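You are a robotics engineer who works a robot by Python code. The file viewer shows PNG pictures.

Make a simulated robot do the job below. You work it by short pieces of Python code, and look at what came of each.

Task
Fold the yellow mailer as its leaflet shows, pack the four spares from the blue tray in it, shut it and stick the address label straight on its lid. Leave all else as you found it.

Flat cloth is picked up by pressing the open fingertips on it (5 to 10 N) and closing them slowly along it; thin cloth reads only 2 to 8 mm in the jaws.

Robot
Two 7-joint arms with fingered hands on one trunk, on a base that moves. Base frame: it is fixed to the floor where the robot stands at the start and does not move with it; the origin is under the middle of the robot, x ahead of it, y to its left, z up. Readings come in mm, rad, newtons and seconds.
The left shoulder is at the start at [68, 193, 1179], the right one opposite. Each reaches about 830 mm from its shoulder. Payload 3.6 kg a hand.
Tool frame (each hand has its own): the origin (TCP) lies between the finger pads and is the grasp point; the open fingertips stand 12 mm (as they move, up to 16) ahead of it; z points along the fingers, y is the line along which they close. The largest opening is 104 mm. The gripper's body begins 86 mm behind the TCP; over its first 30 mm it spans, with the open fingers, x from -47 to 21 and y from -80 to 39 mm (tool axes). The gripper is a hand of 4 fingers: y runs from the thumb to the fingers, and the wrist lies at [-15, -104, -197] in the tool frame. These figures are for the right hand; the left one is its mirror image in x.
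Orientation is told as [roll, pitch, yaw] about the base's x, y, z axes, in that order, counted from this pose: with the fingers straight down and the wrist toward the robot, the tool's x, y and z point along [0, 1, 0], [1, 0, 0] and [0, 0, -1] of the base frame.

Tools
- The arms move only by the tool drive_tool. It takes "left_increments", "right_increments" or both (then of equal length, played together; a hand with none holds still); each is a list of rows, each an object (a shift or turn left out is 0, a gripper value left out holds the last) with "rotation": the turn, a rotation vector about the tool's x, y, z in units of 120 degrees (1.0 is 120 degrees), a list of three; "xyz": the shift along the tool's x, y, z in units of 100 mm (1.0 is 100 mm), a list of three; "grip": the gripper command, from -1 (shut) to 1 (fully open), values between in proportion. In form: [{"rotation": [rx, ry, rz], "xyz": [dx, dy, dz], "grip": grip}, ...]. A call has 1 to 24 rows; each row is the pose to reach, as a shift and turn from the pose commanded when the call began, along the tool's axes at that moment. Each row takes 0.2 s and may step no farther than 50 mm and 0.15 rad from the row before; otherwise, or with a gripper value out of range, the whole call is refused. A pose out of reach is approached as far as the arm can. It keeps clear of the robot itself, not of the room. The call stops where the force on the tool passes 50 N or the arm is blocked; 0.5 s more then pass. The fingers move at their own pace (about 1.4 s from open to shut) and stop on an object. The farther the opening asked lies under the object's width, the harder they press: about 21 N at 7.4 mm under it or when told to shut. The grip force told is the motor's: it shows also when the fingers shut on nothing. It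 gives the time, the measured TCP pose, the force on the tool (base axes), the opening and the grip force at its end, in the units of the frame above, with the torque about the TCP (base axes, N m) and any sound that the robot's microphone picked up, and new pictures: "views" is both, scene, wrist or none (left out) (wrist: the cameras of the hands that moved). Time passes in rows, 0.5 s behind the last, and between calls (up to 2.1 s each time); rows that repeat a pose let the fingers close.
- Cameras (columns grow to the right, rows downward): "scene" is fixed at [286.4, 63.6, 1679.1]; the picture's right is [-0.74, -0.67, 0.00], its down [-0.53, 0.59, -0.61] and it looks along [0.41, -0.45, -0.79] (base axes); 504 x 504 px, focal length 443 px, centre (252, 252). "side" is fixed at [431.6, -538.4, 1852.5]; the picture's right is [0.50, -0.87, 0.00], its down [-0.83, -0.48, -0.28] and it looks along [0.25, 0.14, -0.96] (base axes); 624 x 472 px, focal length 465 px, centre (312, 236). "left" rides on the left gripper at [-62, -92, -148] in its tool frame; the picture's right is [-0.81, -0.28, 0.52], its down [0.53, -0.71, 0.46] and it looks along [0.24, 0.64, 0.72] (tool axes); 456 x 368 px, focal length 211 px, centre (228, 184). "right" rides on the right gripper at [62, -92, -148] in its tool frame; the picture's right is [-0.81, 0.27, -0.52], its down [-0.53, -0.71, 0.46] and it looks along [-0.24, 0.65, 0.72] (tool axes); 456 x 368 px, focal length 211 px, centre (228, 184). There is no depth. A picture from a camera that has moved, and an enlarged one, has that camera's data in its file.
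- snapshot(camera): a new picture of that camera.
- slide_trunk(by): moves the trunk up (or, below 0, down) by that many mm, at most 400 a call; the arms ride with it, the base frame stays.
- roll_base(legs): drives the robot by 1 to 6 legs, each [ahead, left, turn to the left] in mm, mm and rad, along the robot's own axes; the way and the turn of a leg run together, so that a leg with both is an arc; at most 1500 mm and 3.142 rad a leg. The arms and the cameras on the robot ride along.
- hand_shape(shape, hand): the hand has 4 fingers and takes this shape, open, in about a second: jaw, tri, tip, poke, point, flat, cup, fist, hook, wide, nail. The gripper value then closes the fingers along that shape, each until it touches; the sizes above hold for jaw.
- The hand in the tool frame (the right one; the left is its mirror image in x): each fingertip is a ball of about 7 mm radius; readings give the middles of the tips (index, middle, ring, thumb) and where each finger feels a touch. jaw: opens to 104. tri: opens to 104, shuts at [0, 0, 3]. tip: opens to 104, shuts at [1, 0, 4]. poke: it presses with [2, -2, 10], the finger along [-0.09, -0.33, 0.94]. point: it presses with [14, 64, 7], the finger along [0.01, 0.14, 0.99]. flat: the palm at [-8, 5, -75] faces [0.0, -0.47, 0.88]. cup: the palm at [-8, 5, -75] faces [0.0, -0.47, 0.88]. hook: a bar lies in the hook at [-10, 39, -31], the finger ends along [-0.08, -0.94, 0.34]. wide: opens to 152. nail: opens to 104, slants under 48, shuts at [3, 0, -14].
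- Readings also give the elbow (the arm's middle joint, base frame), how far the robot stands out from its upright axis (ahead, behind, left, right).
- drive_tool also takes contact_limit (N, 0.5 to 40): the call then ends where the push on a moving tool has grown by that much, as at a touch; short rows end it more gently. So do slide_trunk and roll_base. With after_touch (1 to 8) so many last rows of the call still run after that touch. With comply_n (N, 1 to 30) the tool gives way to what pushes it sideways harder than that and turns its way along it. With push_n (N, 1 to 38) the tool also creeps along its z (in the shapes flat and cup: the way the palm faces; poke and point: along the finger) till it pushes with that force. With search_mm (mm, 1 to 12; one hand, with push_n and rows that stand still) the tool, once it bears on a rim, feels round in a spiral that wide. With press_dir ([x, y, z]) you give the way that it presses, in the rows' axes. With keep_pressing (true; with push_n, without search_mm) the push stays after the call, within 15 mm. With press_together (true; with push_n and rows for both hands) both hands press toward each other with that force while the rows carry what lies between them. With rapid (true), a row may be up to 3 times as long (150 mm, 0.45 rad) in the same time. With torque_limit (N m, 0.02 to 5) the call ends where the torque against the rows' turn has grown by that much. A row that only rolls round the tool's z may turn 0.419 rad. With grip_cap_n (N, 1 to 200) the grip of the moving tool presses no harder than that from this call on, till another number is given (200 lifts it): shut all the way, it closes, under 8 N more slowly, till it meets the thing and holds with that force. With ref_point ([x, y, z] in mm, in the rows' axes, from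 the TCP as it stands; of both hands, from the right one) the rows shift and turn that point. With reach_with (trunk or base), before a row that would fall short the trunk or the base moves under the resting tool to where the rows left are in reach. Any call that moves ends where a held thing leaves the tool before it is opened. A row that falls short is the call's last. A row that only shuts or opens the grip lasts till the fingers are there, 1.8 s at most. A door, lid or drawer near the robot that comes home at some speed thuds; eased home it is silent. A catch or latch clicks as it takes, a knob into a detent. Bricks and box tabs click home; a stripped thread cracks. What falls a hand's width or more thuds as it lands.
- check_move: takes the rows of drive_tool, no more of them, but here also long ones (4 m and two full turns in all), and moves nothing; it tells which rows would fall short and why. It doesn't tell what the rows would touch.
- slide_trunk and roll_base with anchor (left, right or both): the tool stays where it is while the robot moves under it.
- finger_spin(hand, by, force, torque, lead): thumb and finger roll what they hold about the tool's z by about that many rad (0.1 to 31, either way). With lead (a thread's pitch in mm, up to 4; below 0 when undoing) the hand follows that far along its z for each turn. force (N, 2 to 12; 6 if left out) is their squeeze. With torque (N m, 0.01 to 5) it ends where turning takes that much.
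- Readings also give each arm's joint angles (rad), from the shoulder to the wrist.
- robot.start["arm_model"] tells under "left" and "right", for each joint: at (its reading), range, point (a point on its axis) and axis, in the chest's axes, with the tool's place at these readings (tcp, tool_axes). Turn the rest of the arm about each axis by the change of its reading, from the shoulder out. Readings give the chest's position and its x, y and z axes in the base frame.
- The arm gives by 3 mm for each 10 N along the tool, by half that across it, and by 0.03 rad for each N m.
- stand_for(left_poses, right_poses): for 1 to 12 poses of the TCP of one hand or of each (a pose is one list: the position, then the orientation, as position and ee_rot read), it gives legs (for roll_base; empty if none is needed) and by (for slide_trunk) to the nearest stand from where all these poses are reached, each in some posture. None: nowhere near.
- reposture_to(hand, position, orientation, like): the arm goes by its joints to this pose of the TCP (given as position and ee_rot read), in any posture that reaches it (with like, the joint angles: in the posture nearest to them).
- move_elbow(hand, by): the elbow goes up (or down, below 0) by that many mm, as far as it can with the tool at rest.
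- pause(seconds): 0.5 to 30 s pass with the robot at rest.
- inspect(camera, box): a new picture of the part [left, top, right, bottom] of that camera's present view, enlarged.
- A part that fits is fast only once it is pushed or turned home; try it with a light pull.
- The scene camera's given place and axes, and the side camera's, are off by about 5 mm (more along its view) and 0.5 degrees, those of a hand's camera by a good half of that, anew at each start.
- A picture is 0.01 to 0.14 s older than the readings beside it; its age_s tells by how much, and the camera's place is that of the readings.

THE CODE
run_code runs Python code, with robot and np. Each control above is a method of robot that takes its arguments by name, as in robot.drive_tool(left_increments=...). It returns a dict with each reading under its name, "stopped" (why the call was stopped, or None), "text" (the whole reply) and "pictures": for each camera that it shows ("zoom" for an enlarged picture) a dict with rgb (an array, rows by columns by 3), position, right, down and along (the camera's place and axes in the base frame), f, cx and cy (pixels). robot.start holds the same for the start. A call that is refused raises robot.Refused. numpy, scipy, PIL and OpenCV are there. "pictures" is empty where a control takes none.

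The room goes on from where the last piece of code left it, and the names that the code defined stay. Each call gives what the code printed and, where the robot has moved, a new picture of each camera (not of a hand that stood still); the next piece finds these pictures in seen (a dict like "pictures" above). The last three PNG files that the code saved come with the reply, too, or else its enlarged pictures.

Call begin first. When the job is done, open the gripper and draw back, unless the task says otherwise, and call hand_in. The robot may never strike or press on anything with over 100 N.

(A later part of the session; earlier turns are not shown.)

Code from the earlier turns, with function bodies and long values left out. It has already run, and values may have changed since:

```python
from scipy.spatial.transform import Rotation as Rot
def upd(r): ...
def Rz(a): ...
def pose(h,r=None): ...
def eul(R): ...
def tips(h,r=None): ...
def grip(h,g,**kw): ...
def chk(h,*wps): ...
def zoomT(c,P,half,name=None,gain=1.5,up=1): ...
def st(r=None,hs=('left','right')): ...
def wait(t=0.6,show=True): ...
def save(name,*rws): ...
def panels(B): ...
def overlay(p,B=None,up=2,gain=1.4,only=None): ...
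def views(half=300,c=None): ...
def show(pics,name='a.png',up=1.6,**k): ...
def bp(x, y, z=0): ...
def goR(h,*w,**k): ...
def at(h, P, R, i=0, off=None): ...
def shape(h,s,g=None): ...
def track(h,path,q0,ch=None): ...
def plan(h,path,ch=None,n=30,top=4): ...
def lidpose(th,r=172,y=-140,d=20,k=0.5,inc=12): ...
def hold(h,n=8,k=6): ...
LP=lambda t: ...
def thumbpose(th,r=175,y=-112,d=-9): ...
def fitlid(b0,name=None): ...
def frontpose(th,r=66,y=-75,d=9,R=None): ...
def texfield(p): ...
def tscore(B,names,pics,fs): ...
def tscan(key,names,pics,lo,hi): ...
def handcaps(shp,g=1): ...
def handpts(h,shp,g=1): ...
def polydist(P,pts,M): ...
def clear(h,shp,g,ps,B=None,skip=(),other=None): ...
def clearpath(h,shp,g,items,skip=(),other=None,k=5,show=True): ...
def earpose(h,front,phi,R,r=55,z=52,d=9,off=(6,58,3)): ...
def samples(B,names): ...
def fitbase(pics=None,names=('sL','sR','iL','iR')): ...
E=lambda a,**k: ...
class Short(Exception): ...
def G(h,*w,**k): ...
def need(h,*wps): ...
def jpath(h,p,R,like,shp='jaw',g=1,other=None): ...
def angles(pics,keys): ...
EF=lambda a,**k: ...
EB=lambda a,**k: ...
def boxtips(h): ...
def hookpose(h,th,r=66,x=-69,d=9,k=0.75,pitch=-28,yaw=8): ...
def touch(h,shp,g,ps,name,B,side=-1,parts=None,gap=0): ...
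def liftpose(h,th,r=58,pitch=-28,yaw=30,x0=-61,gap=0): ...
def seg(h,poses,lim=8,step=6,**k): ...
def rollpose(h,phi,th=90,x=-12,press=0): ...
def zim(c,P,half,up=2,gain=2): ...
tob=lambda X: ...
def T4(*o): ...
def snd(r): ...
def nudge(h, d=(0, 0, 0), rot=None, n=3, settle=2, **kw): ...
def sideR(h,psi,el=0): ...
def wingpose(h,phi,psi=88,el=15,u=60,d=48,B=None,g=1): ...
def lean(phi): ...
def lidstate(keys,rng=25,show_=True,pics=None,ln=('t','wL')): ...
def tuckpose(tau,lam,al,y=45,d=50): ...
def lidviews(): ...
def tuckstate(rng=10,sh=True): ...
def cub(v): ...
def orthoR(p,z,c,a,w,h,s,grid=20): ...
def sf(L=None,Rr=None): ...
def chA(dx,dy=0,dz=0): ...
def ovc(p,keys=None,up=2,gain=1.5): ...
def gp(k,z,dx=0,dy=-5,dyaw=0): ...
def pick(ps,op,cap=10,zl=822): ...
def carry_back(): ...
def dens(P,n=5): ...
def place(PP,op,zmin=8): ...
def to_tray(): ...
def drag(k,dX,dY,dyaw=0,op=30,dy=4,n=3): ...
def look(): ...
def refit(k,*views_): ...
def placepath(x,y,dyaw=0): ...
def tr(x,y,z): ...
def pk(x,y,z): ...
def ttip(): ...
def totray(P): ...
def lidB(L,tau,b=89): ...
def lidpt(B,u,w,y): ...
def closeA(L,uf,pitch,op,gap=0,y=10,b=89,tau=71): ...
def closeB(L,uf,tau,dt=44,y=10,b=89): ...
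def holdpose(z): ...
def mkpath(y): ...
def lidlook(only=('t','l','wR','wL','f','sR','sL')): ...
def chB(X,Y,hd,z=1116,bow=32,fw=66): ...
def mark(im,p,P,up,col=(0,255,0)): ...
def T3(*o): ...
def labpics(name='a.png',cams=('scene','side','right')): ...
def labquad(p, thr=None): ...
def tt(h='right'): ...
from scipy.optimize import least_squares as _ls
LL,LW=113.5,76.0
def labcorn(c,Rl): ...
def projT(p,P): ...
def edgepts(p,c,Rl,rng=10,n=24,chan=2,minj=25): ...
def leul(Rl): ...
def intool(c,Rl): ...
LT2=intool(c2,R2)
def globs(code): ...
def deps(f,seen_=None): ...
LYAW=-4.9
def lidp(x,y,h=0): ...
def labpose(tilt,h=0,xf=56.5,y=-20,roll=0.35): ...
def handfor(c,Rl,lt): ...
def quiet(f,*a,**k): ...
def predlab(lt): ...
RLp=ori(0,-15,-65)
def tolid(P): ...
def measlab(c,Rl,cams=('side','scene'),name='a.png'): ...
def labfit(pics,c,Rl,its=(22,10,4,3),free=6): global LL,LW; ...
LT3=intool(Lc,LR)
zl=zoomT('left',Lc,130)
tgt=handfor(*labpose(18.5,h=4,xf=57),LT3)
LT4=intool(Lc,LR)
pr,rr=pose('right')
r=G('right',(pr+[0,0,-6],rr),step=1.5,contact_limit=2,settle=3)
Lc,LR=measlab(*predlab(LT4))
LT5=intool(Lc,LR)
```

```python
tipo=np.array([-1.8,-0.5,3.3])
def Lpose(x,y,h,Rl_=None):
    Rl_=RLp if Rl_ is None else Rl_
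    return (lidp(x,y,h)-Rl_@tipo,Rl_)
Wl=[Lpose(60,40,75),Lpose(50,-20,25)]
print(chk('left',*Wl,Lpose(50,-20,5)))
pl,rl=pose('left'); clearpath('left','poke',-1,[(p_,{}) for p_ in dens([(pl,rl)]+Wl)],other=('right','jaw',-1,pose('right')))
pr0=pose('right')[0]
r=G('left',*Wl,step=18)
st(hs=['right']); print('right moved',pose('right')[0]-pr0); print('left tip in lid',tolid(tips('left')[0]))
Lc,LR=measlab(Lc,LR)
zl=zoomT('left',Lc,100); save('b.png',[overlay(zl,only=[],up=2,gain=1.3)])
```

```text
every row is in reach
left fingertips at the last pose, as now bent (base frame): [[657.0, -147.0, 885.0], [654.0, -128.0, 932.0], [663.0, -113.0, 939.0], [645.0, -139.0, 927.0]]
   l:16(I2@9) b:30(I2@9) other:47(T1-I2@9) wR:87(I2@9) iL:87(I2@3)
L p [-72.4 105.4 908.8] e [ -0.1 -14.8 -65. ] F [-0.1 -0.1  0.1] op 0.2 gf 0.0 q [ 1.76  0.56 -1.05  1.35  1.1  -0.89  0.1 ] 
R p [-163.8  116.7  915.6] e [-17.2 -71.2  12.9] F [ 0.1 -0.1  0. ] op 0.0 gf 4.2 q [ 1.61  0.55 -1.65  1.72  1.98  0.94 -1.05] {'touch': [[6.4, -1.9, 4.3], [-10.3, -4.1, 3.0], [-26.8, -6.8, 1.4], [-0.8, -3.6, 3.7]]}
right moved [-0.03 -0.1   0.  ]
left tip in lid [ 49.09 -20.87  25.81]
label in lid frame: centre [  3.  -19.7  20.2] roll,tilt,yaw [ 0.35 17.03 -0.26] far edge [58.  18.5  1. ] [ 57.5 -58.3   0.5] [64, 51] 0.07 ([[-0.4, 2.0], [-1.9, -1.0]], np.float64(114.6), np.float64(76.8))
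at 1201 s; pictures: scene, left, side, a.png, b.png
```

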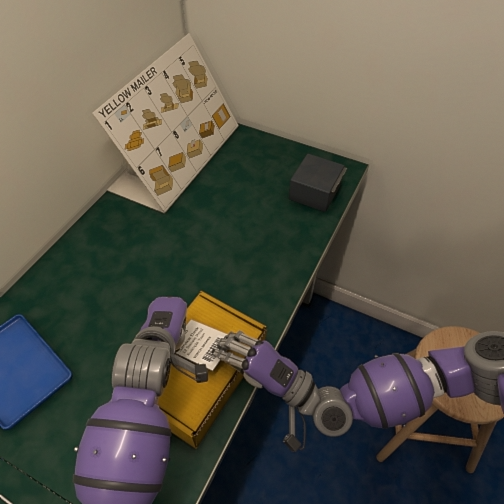

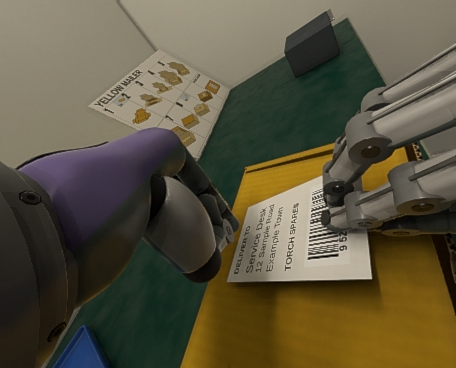

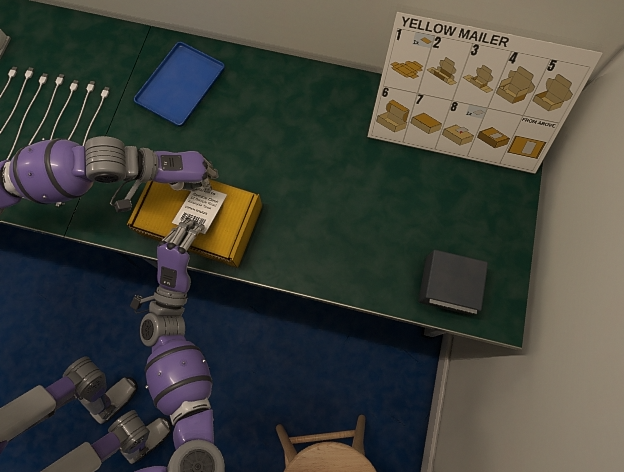

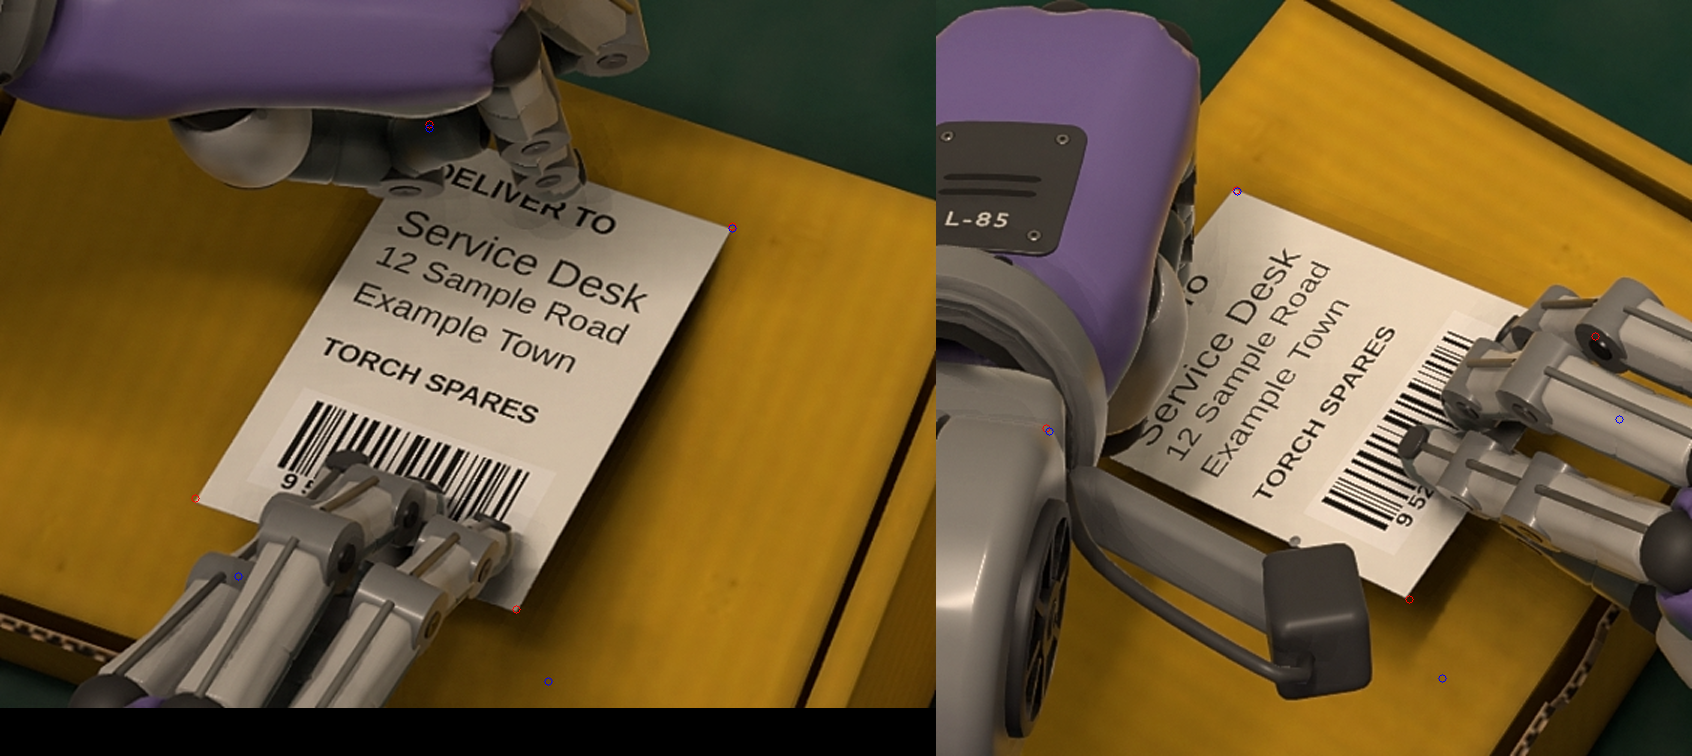

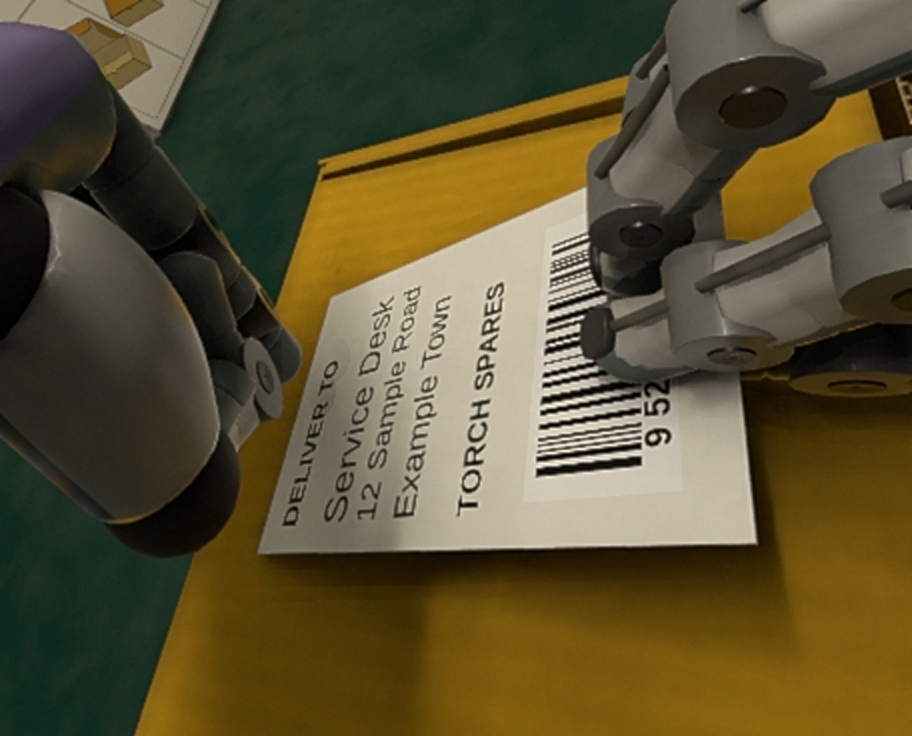

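```python
r=G('left',Lpose(49.5,-20,14),step=4,contact_limit=1.5,settle=1)
if not r['stopped']: r=G('left',Lpose(49.5,-20,5),step=1,contact_limit=1.5)
print('left tip in lid',tolid(tips('left')[0]), r.get('heard')); st(hs=['right'])
Lc,LR=measlab(Lc,LR)
zl=zoomT('left',Lc,100); save('b.png',[overlay(zl,only=[],up=2,gain=1.3)])
```

```text
L p [-70.4 106.3 896.1] e [ -0.1 -14.8 -65. ] F [-0.2  0.4  0.3] op 0.2 gf 0.0 q [ 1.75  0.56 -1.08  1.34  1.11 -0.85  0.1 ] 
L p [-72.5 106.9 892.9] e [ -0.1 -14.8 -65. ] F [ 0.4 -0.2  1.8] op 0.2 gf 0.2 q [ 1.74  0.56 -1.08  1.35  1.1  -0.85  0.1 ] {'touch': [[-4.3, 3.2, 11.3], None, None, None]}
  stopped: stopped in row 6 (left hand): the force on the tool changed by as much as was asked; the commanded pose now lies on the row's line, as far along as the tool got 
left tip in lid [ 49.43 -20.79  10.91] None
R p [-163.8  116.8  915.6] e [-17.2 -71.2  13.1] F [-0.4  0.2  0.2] op 0.0 gf 4.1 q [ 1.61  0.55 -1.65  1.72  1.98  0.94 -1.05] {'touch': [[5.9, -1.9, 4.4], [-10.2, -3.4, 3.3], [-26.5, -5.7, 0.6], [-1.1, -3.3, 3.0]]}
  stopped: stopped in row 6 (left hand): the force on the tool changed by as much as was asked; the commanded pose now lies on the row's line, as far along as the tool got 
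label in lid frame: centre [  2.8 -19.7  20.1] roll,tilt,yaw [ 0.07 17.13 -0.38] far edge [57.8 18.4  0.6] [ 57.3 -58.4   0.6] [62, 51] 0.05 ([[-0.4, 2.0], [-1.8, -1.0]], np.float64(114.5), np.float64(76.8))
at 1204 s; pictures: scene, left, side, a.png, b.png
```

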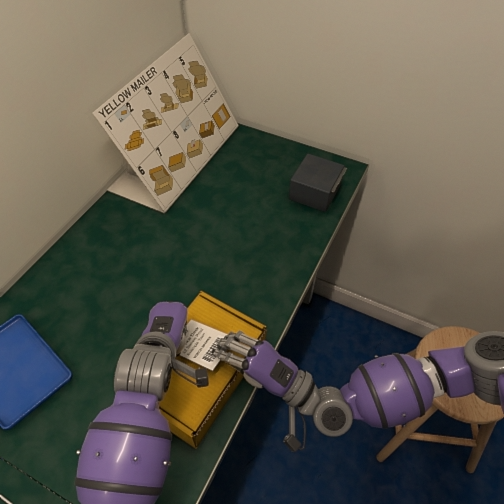

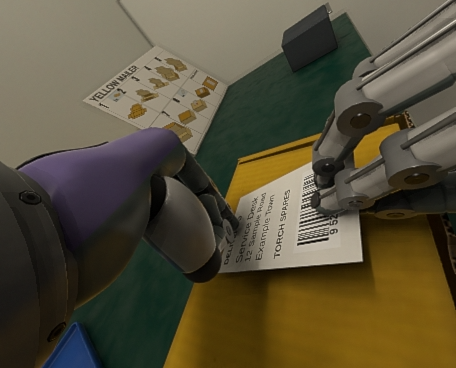

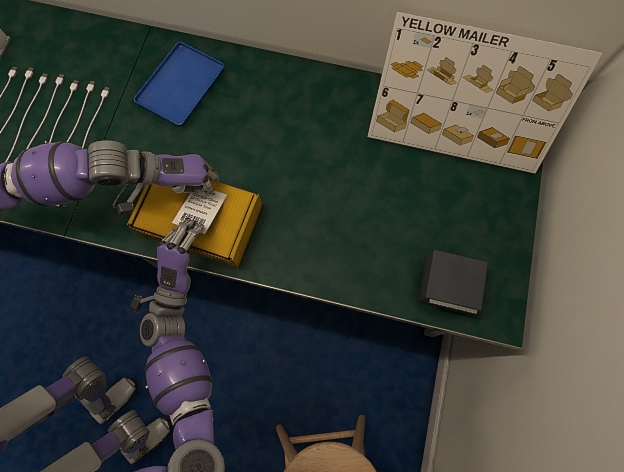

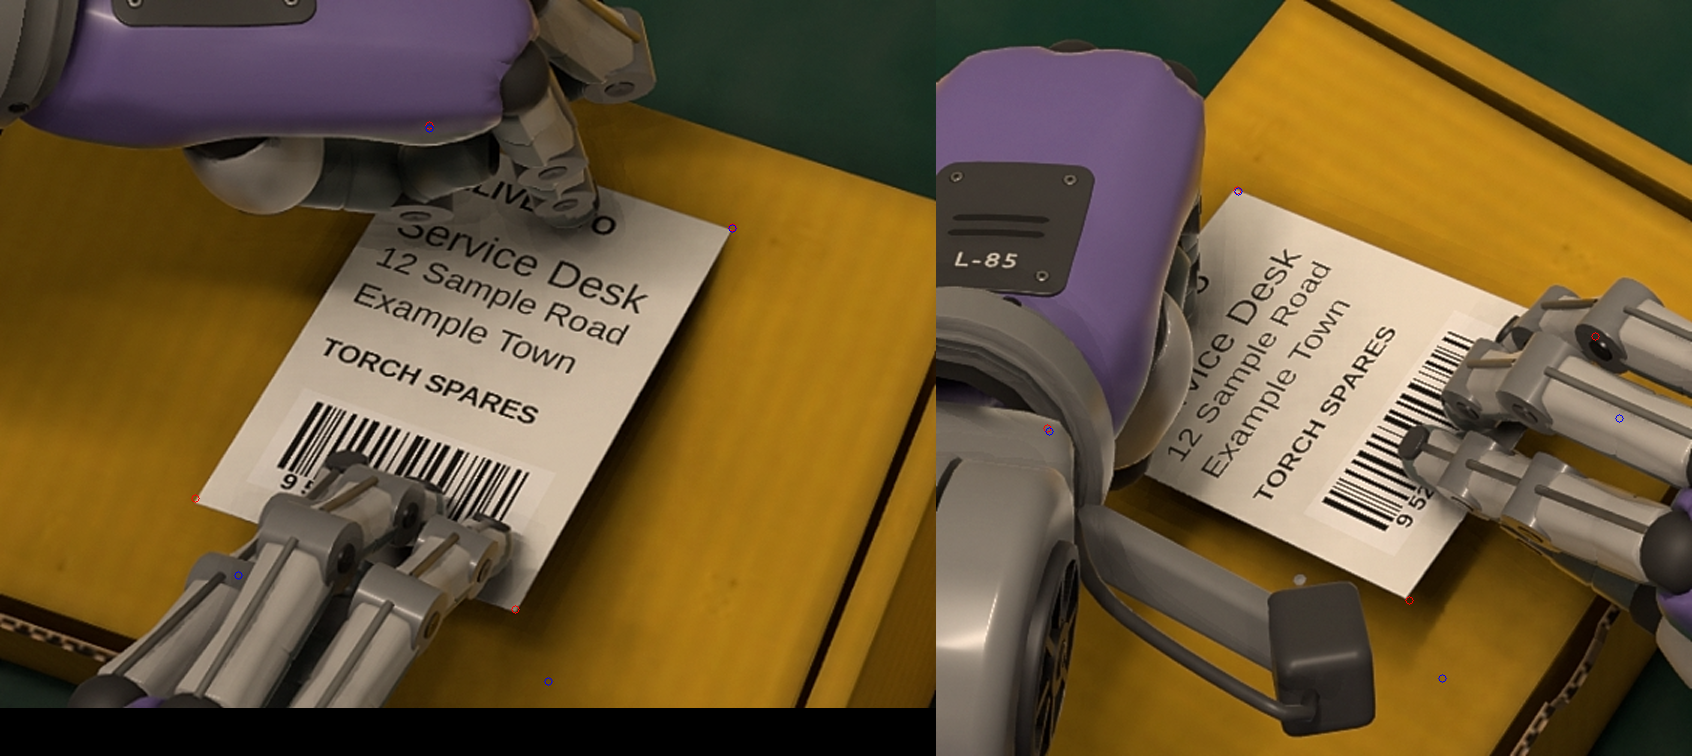

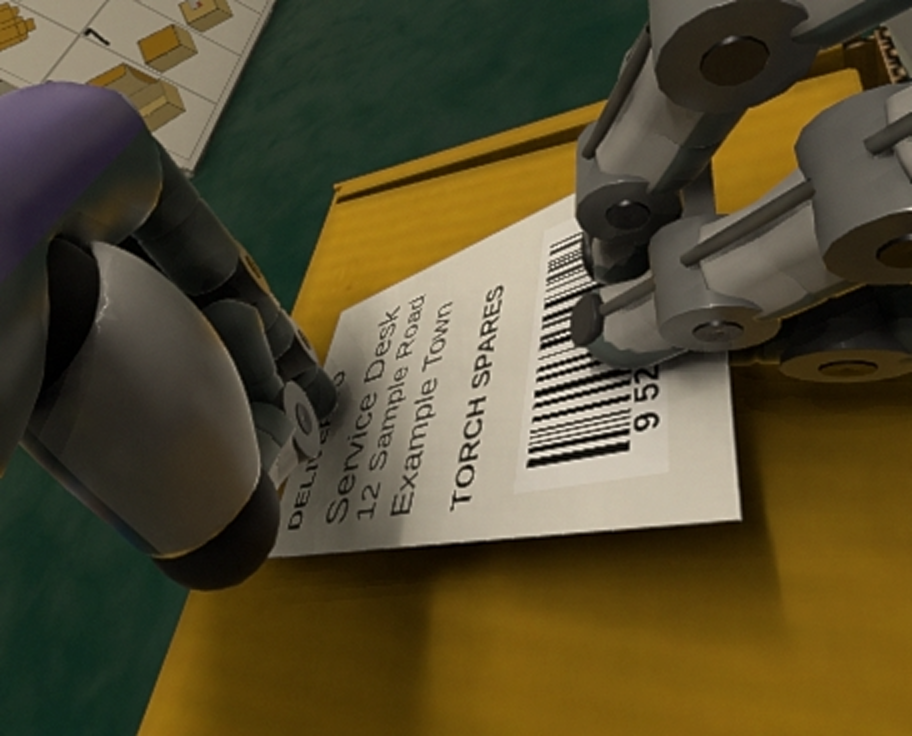

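```python
r=hold('left',3,4)
print('left tip in lid',tolid(tips('left')[0]))
r=upd(robot.drive_tool(right_increments=[{'grip':-0.93},{'grip':-0.87},{'grip':-0.8},{'grip':-0.8},{'grip':-0.8}])); st(r)
print('left tip in lid',tolid(tips('left')[0]), r.get('heard')); print([tolid(t_).round(1) for t_ in tips('right')])
Lc,LR=measlab(Lc,LR)
zl=zoomT('left',Lc,100); save('b.png',[overlay(zl,only=[],up=2,gain=1.3)])
```

```text
L p [-72.8 105.8 893.5] e [ -0.1 -15.  -65. ] F [0.1 0.3 1.6] op 0.2 gf 0.0 q [ 1.74  0.56 -1.08  1.35  1.1  -0.84  0.1 ] {'touch': [[-6.0, 3.9, 10.7], None, None, None]}
  stopped: None {'left_still pressing with': 3}
left tip in lid [ 49.23 -21.87  11.52]
L p [-71.7 105.6 890.1] e [ -0.1 -15.  -65. ] F [ 0.5 -0.5  2.6] op 0.2 gf 0.0 q [ 1.74  0.56 -1.08  1.34  1.1  -0.84  0.1 ] {'touch': [[-5.5, 0.7, 8.7], None, None, None]}
R p [-163.9  116.8  915.7] e [-17.2 -71.2  12.9] F [-0.1  0.1 -0.2] op 10.2 gf 0.0 q [ 1.61  0.55 -1.65  1.72  1.98  0.94 -1.05] 
  stopped: None {'left_still pressing with': 3}
left tip in lid [ 47.96 -19.88   7.8 ] None
[array([-34.9,  -8.3,  49.9]), array([-34.7, -26.2,  51.3]), array([-37.3, -42.4,  55.1]), array([-42.7, -18. ,  27.3])]
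label in lid frame: centre [ -2.5 -15.8  19. ] roll,tilt,yaw [-0.13 17.92 -0.48] far edge [52.6 22.1 -1.4] [ 52.  -54.7  -1.2] [49, 55] 0.07 ([[0.8, -4.0], [3.8, 1.9]], np.float64(115.1), np.float64(76.9))
at 1212 s; pictures: scene, right, left, side, a.png, b.png
```

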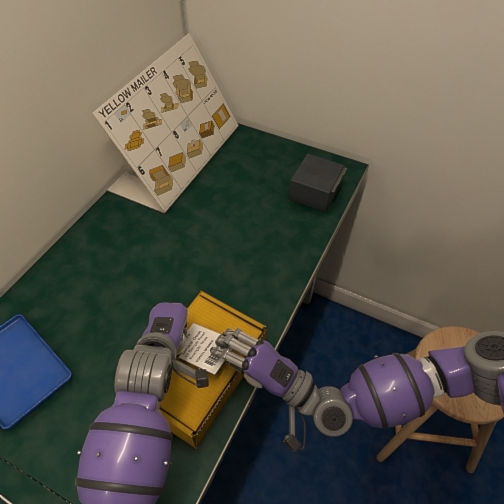

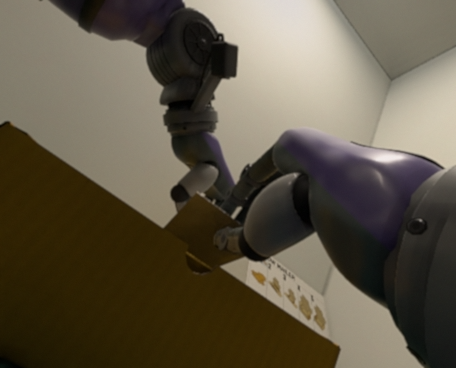

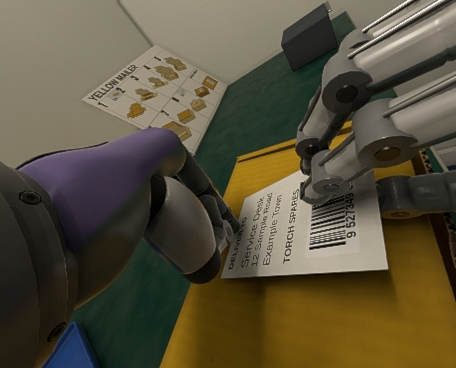

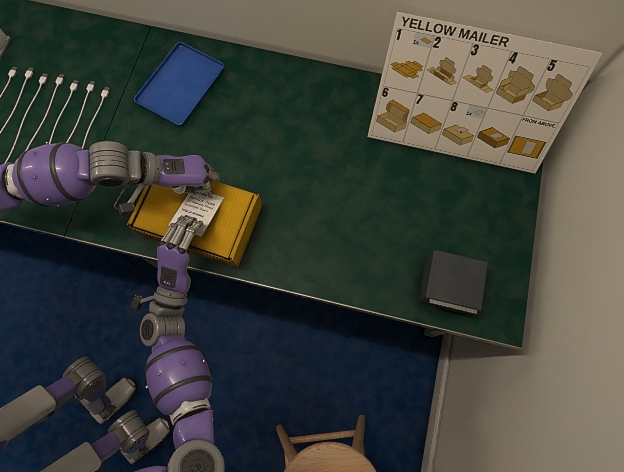

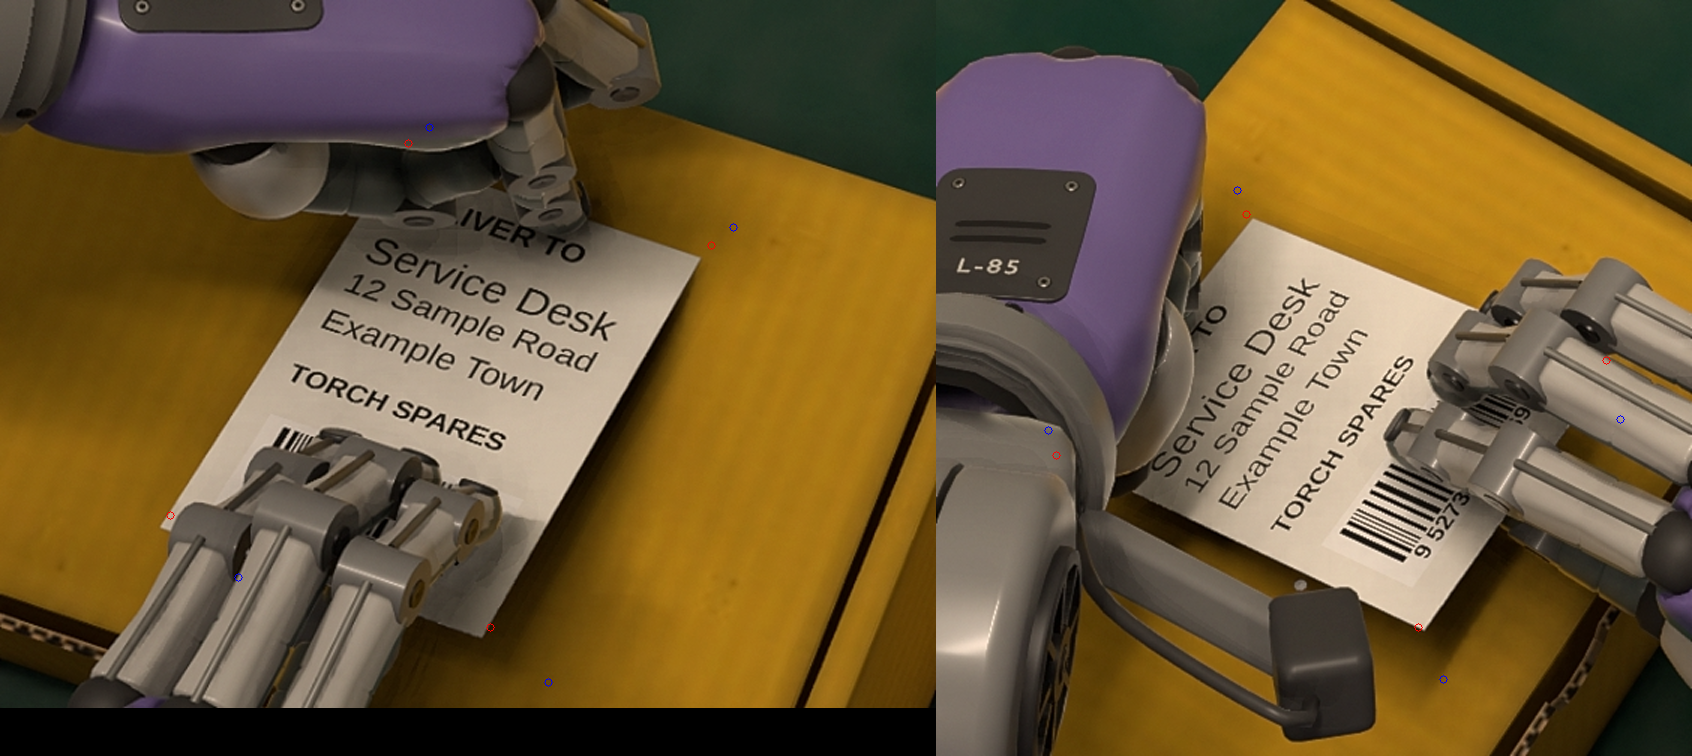

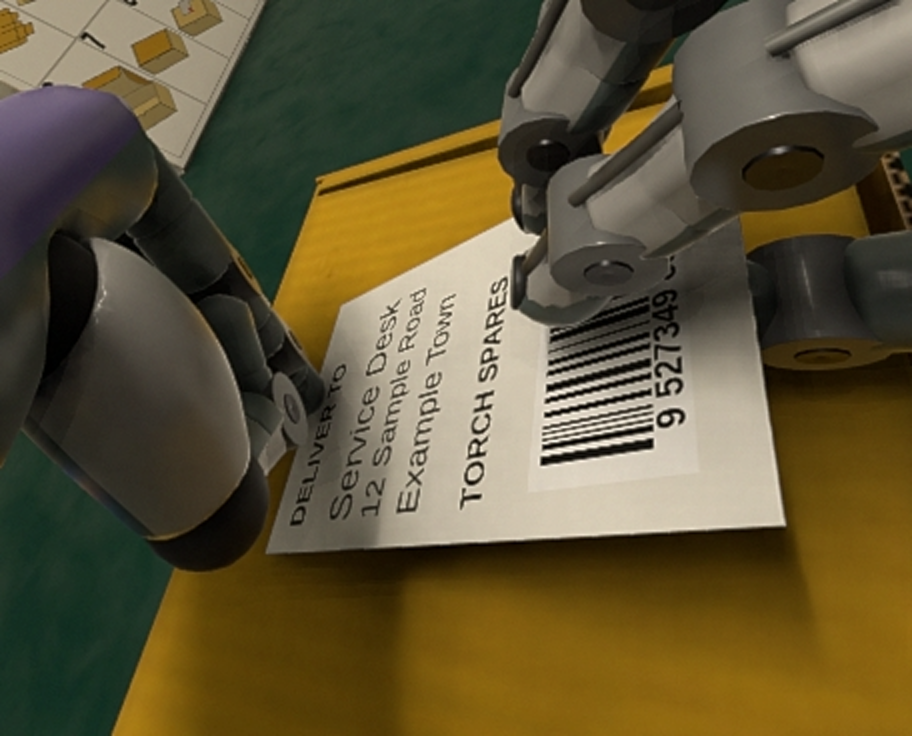

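```python
LL,LW=114.5,76.8
c_=Lc+Rz(LYAW)@np.array([-2.5,0.5,0])+[0,0,0.5]
Lc,LR=measlab(c_,LR); 
r=wait(0.5); print('left tip in lid',tolid(tips('left')[0]))
Lc,LR=measlab(Lc,LR); print(intool(Lc,LR)[0])
zl=zoomT('left',lidp(45,-20,5),45); save('b.png',[overlay(zl,only=[],up=2,gain=1.6)])
```

```text
label in lid frame: centre [ -5.5 -15.4  20.9] roll,tilt,yaw [ 0.14 17.9  -0.47] far edge [49.3 22.6  0.7] [ 48.6 -54.2   0.5] [58, 56] 0.06 ([[-0.3, 2.0], [-1.8, -1.1]], np.float64(114.5), np.float64(76.8))
L p [-71.8 106.  890. ] e [ -0.1 -15.  -65. ] F [0.  0.8 2.6] op 0.2 gf 0.0 q [ 1.73  0.56 -1.08  1.34  1.1  -0.84  0.1 ] {'touch': [[-5.4, -0.5, 8.8], None, None, None]}
R p [-164.   116.9  915.8] e [-17.2 -71.2  12.9] F [-0.3  0.1  0.1] op 10.2 gf 0.1 q [ 1.61  0.55 -1.65  1.72  1.98  0.94 -1.05] 
  stopped: None {'left_still pressing with': 3}
left tip in lid [ 49.04 -20.47   7.4 ]
label in lid frame: centre [ -5.5 -15.5  20.9] roll,tilt,yaw [ 0.13 17.93 -0.47] far edge [49.3 22.5  0.7] [ 48.6 -54.3   0.5] [57, 55] 0.06 ([[-0.3, 1.9], [-1.8, -1.1]], np.float64(114.5), np.float64(76.8))
[ 1.29 -5.63 40.1 ]
at 1213 s; pictures: scene, side, a.png, b.png
```

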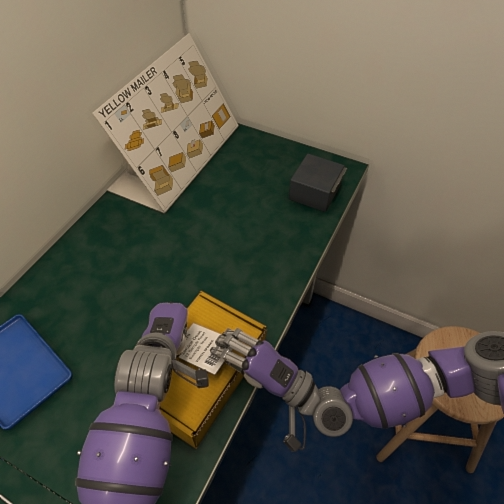

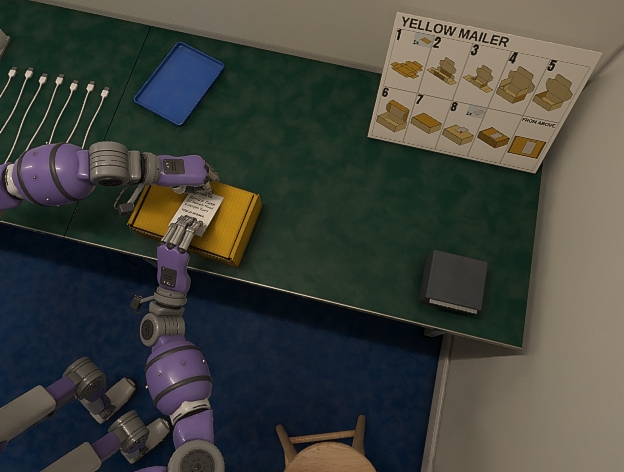

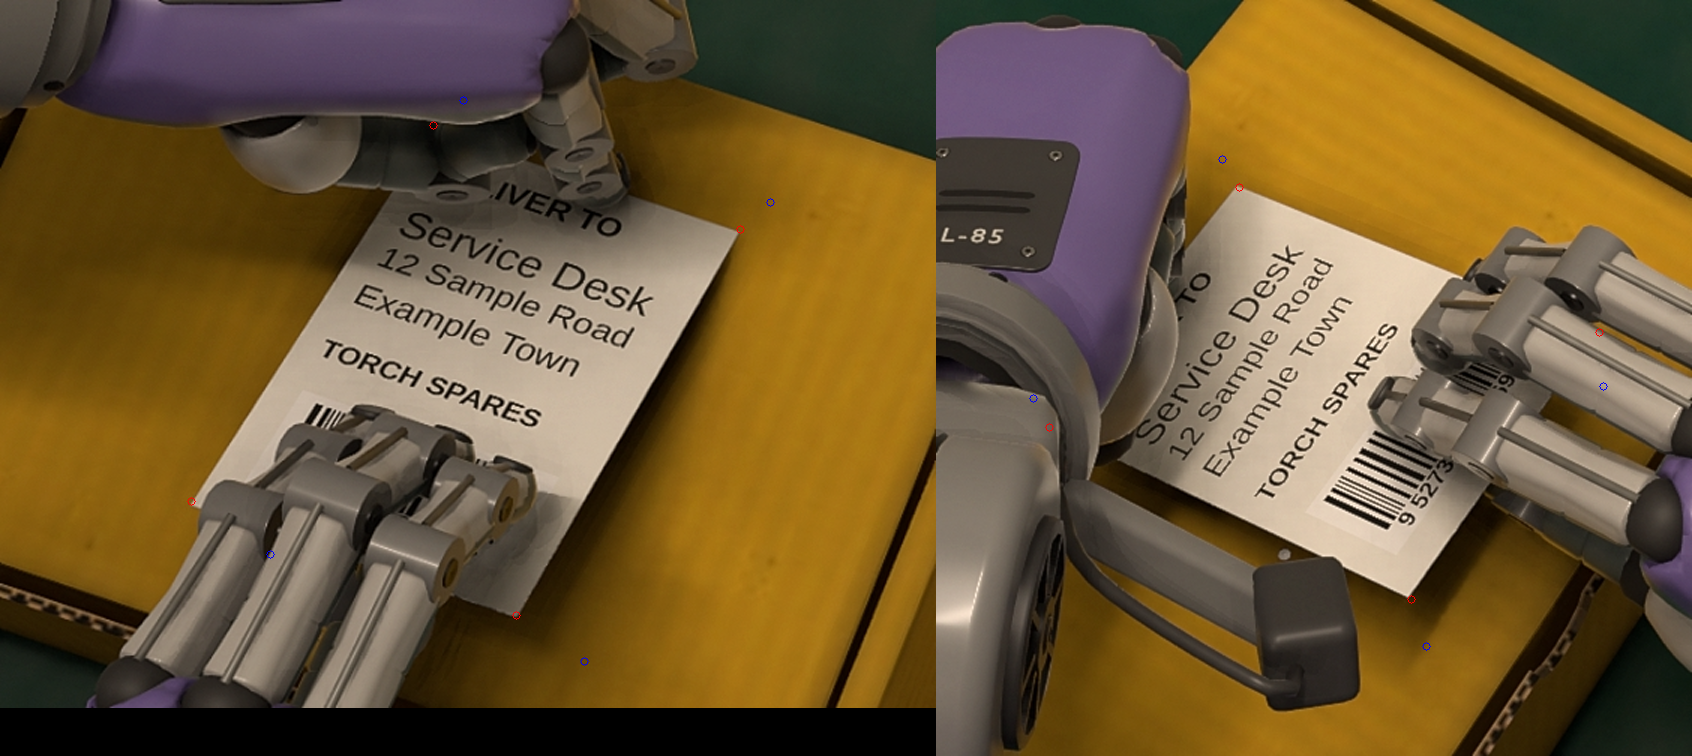

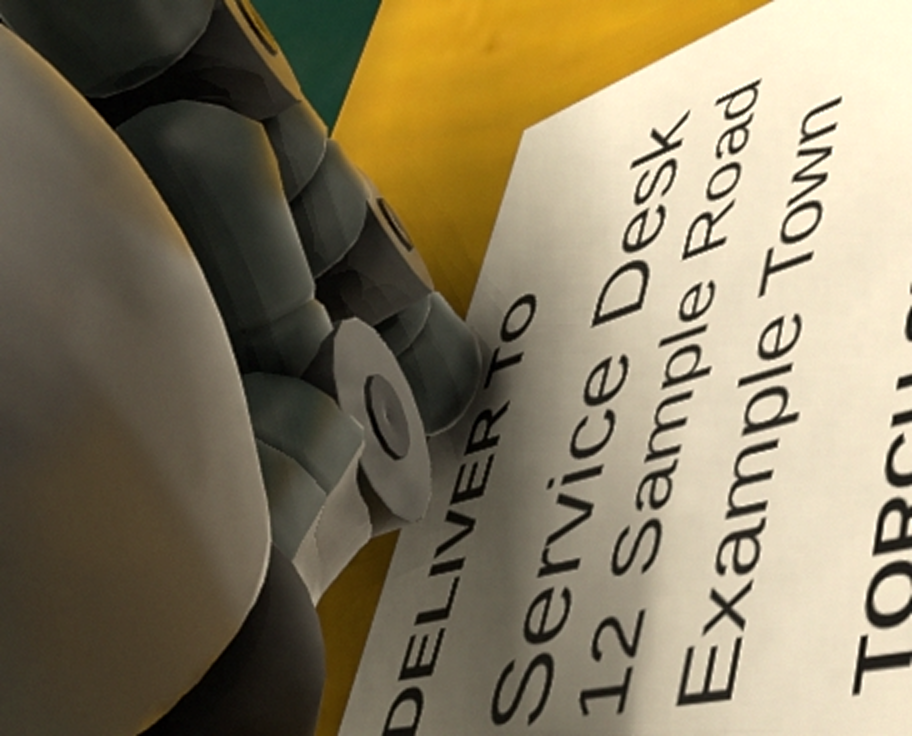

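```python
pl,rl=pose('left')
r=G('left',(pl+Rz(LYAW)@np.array([4,0,8.]),rl),Lpose(58,-20,35),step=5)
Lc,LR=measlab(Lc,LR)
r=grip('right',-1,grip_cap_n=4)
Lc,LR=measlab(Lc,LR); LT6=intool(Lc,LR); print(LT6[0],LT6[1].round(3))
```

```text
L p [-62.8 105.2 917.3] e [ -0.1 -14.8 -65. ] F [ 0.4 -0.1  0.2] op 0.2 gf 0.0 q [ 1.78  0.55 -1.06  1.32  1.14 -0.89  0.07] 
label in lid frame: centre [ -5.2 -15.3  20.9] roll,tilt,yaw [ 0.03 17.98 -0.37] far edge [49.5 22.7  0.5] [ 49.  -54.1   0.5] [76, 57] 0.11 ([[-0.3, 2.3], [-2.0, -1.2]], np.float64(114.6), np.float64(76.8))
R p [-163.8  116.8  915.6] e [-17.2 -71.2  12.9] F [-0.1 -0.   0.1] op 0.0 gf 4.8 q [ 1.61  0.55 -1.65  1.72  1.98  0.94 -1.05] {'touch': [[6.3, 0.5, 3.6], None, [-27.1, -2.6, 1.2], [0.1, -1.2, 3.8]]}
label in lid frame: centre [ -2.7 -16.5  23.1] roll,tilt,yaw [-2.68 18.74 -2.71] far edge [52.8 19.3  0.2] [ 50.3 -57.4   3.7] [77, 49] 0.11 ([[-0.4, 2.1], [-2.0, -1.1]], np.float64(114.8), np.float64(76.8))
[ 0.1  -2.53 41.8 ] [[-0.04  1.   -0.07]
 [-0.02  0.07  1.  ]
 [ 1.    0.04  0.02]]
at 1216 s; pictures: scene, right, left, side, a.png
```

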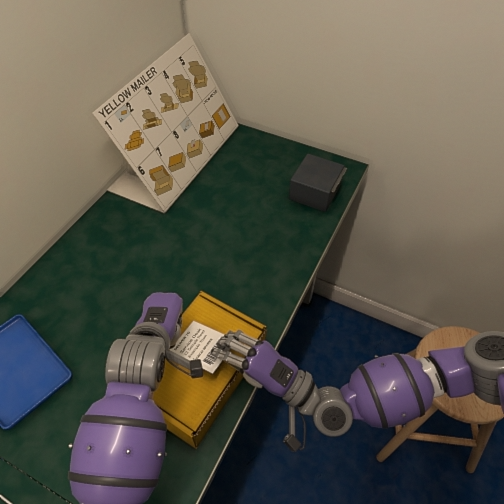

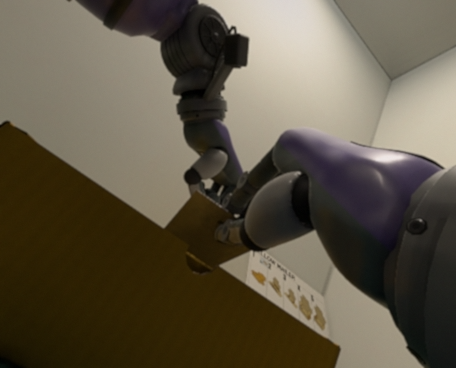

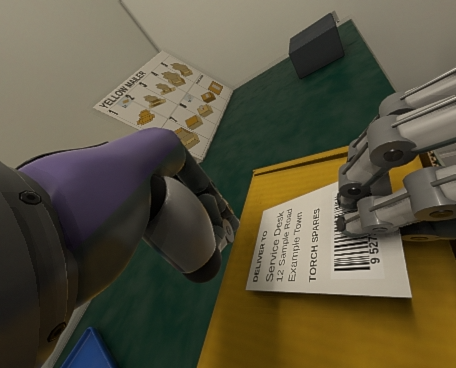

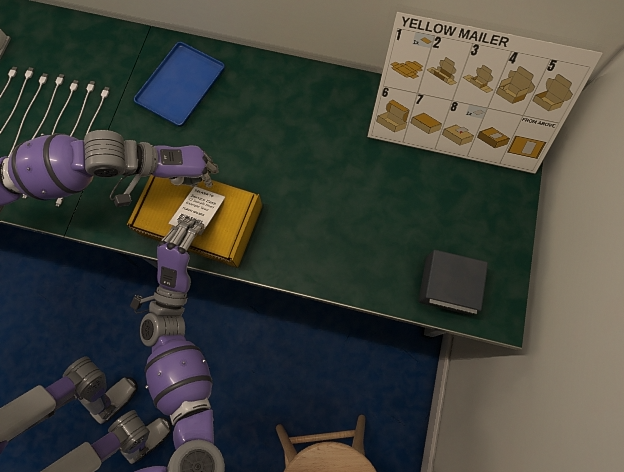

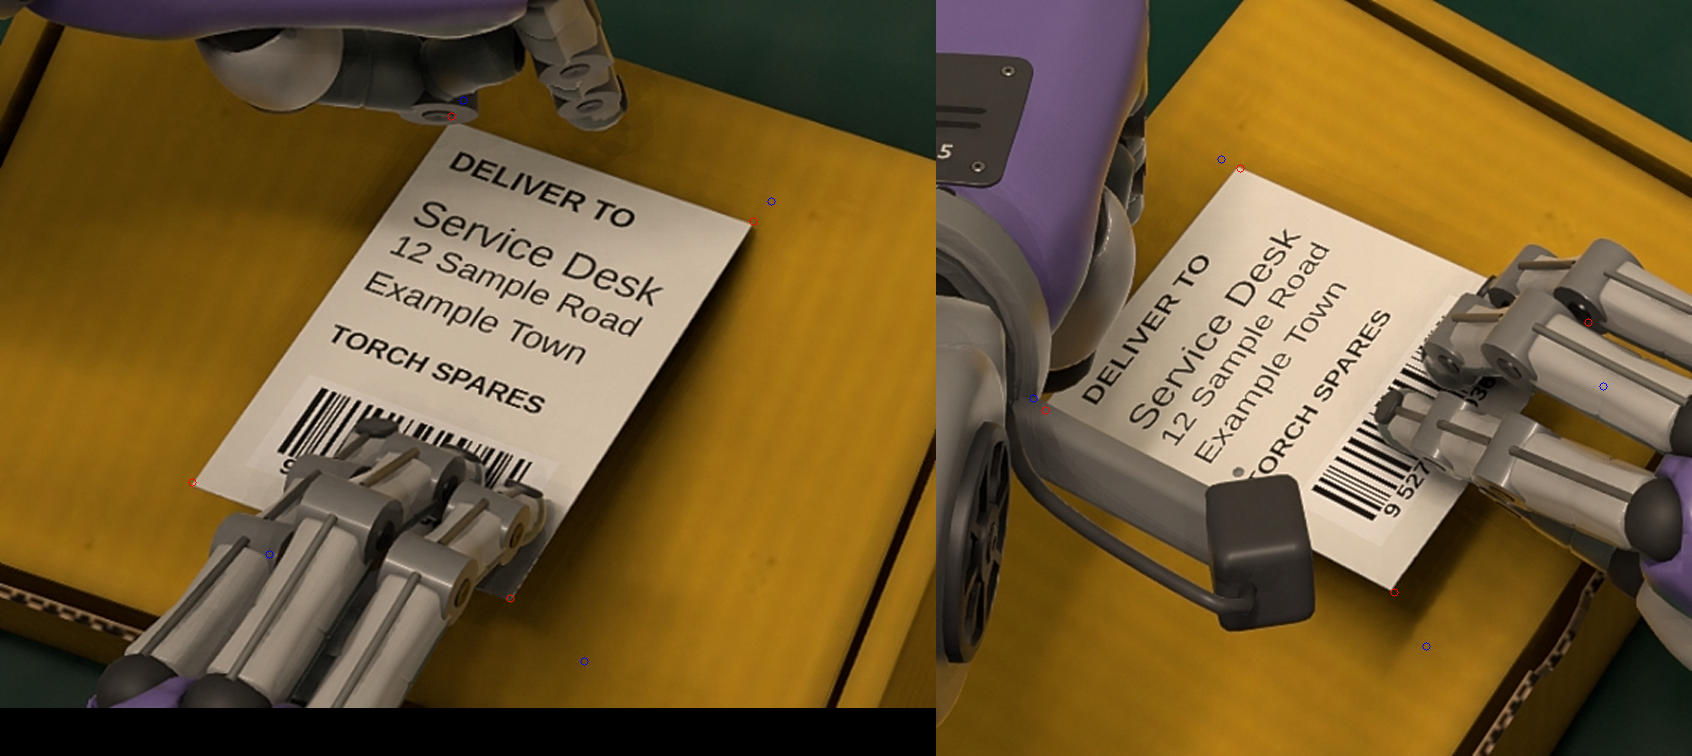

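```python
pr,rr=pose('right')
tgt=handfor(*labpose(19,h=4,xf=58.5),LT6); print(tgt[0],eul(tgt[1]))
r=G('right',(pr+[0,0,4],rr),tgt,step=2.5,rstep=0.015,contact_limit=3,settle=3)
Lc,LR=measlab(*predlab(LT6)); LT7=intool(Lc,LR); print(LT7[0],LT7[1].round(3)); print('tcp err',pose('right')[0]-tgt[0])
```

```text
[-157.26  110.75  918.3 ] [ -8.33 -71.75   6.22]
R p [-157.5  109.1  918.1] e [ -8.4 -71.6   6.1] F [ 0.  -0.1  0.1] op 0.0 gf 4.0 q [ 1.62  0.55 -1.63  1.69  1.97  0.9  -0.96] {'touch': [[8.4, 1.9, 3.4], None, [-25.8, -3.8, 1.0], [-1.7, 0.5, 4.1]]}
label in lid frame: centre [  3.9 -17.7  26. ] roll,tilt,yaw [ 6.12 19.26  1.88] far edge [58.  22.2  8.4] [ 57.8 -54.2   0.7] [75, 52] 0.09 ([[-0.3, 2.0], [-1.9, -1.0]], np.float64(114.4), np.float64(76.8))
[ 4.14 -1.4  41.44] [[-0.    0.99 -0.16]
 [-0.02  0.16  0.99]
 [ 1.    0.01  0.02]]
tcp err [-0.2  -1.67 -0.2 ]
at 1218 s; pictures: scene, right, side, a.png
```

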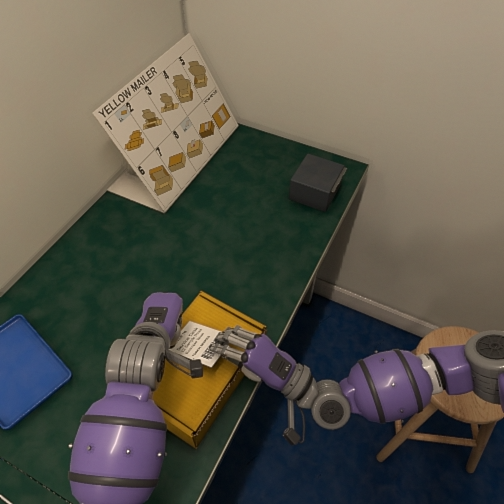

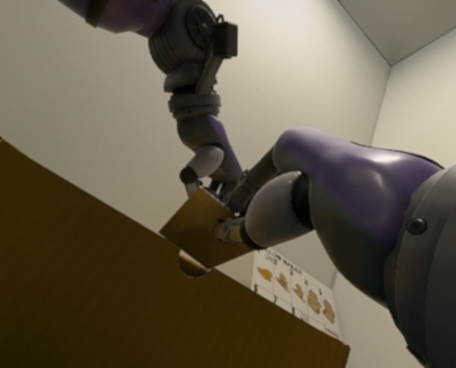

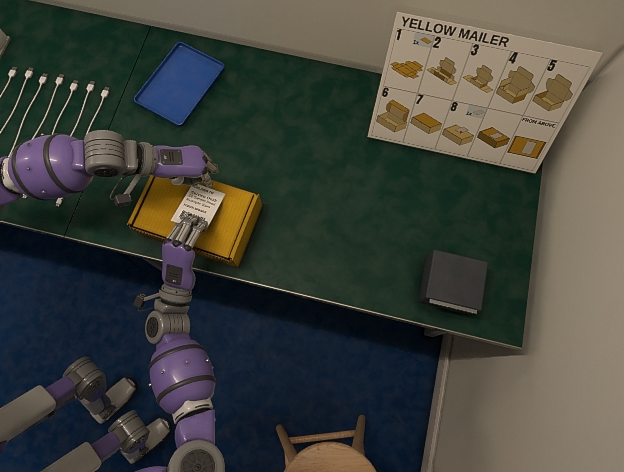

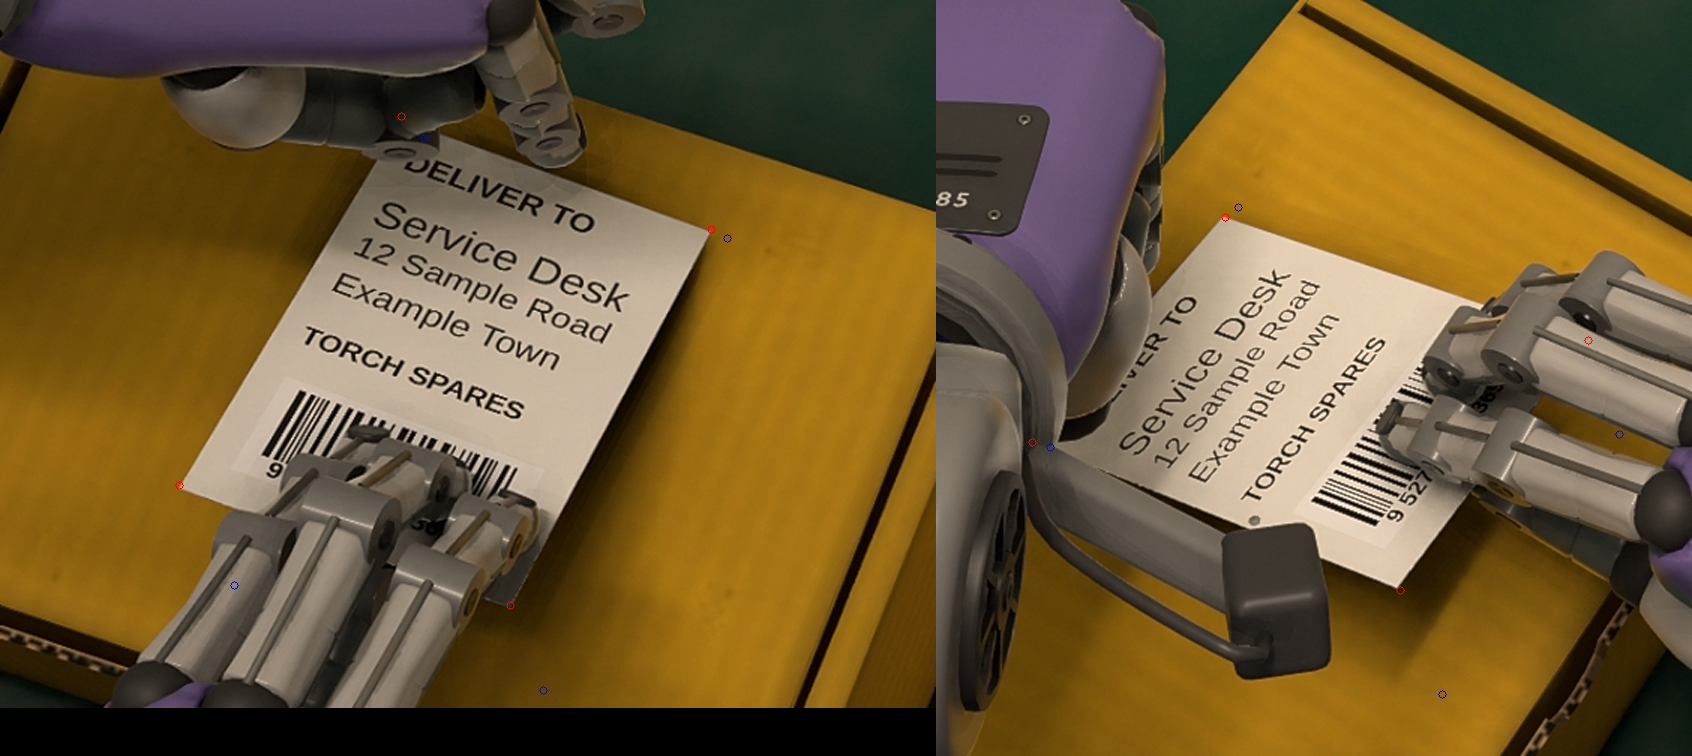

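```python
clearpath('right','jaw',-0.8,[(pose('right'),{})])
r=upd(robot.drive_tool(right_increments=[{'grip':-0.93},{'grip':-0.87},{'grip':-0.8},{'grip':-0.8},{'grip':-0.8}])); st(r,['right'])
c_,R_l=labpose(17.5,h=0.6,xf=58,y=-17)
Lc,LR=measlab(c_,R_l); Lc,LR=measlab(Lc,LR)
def thumbrel():
    th=tips('right')[3]; d=LR.T@(th-Lc); print('thumb in lid',tolid(th).round(1),'in label: from near edge %.1f, side %.1f, below %.1f'%(d[0]+LL/2,d[1],-d[2]))
thumbrel()
```

```text
f:9(T1@0) t:14(T1@0) l:14(T1@0) wR:72(G2@0) iR:75(G2@0)
R p [-157.5  109.1  918.1] e [ -8.4 -71.6   6.1] F [-0.2 -0.1  0. ] op 7.4 gf 0.0 q [ 1.62  0.55 -1.63  1.69  1.97  0.9  -0.96] 
label in lid frame: centre [  2.6 -18.   21.4] roll,tilt,yaw [-0.14 18.69  2.67] far edge [55.  23.   0.4] [ 58.6 -53.8   0.4] [74, 44] 0.09 ([[-0.3, 2.0], [-1.9, -1.1]], np.float64(114.6), np.float64(76.9))
label in lid frame: centre [  2.6 -17.9  21.5] roll,tilt,yaw [-0.15 18.68  2.66] far edge [55.  23.   0.5] [ 58.6 -53.8   0.5] [74, 44] 0.1 ([[-0.3, 2.0], [-1.9, -1.0]], np.float64(114.6), np.float64(76.8))
thumb in lid [-34.5 -23.7  28. ] in label: from near edge 20.4, side -4.0, below 7.5
at 1220 s; pictures: scene, right, side, a.png
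```

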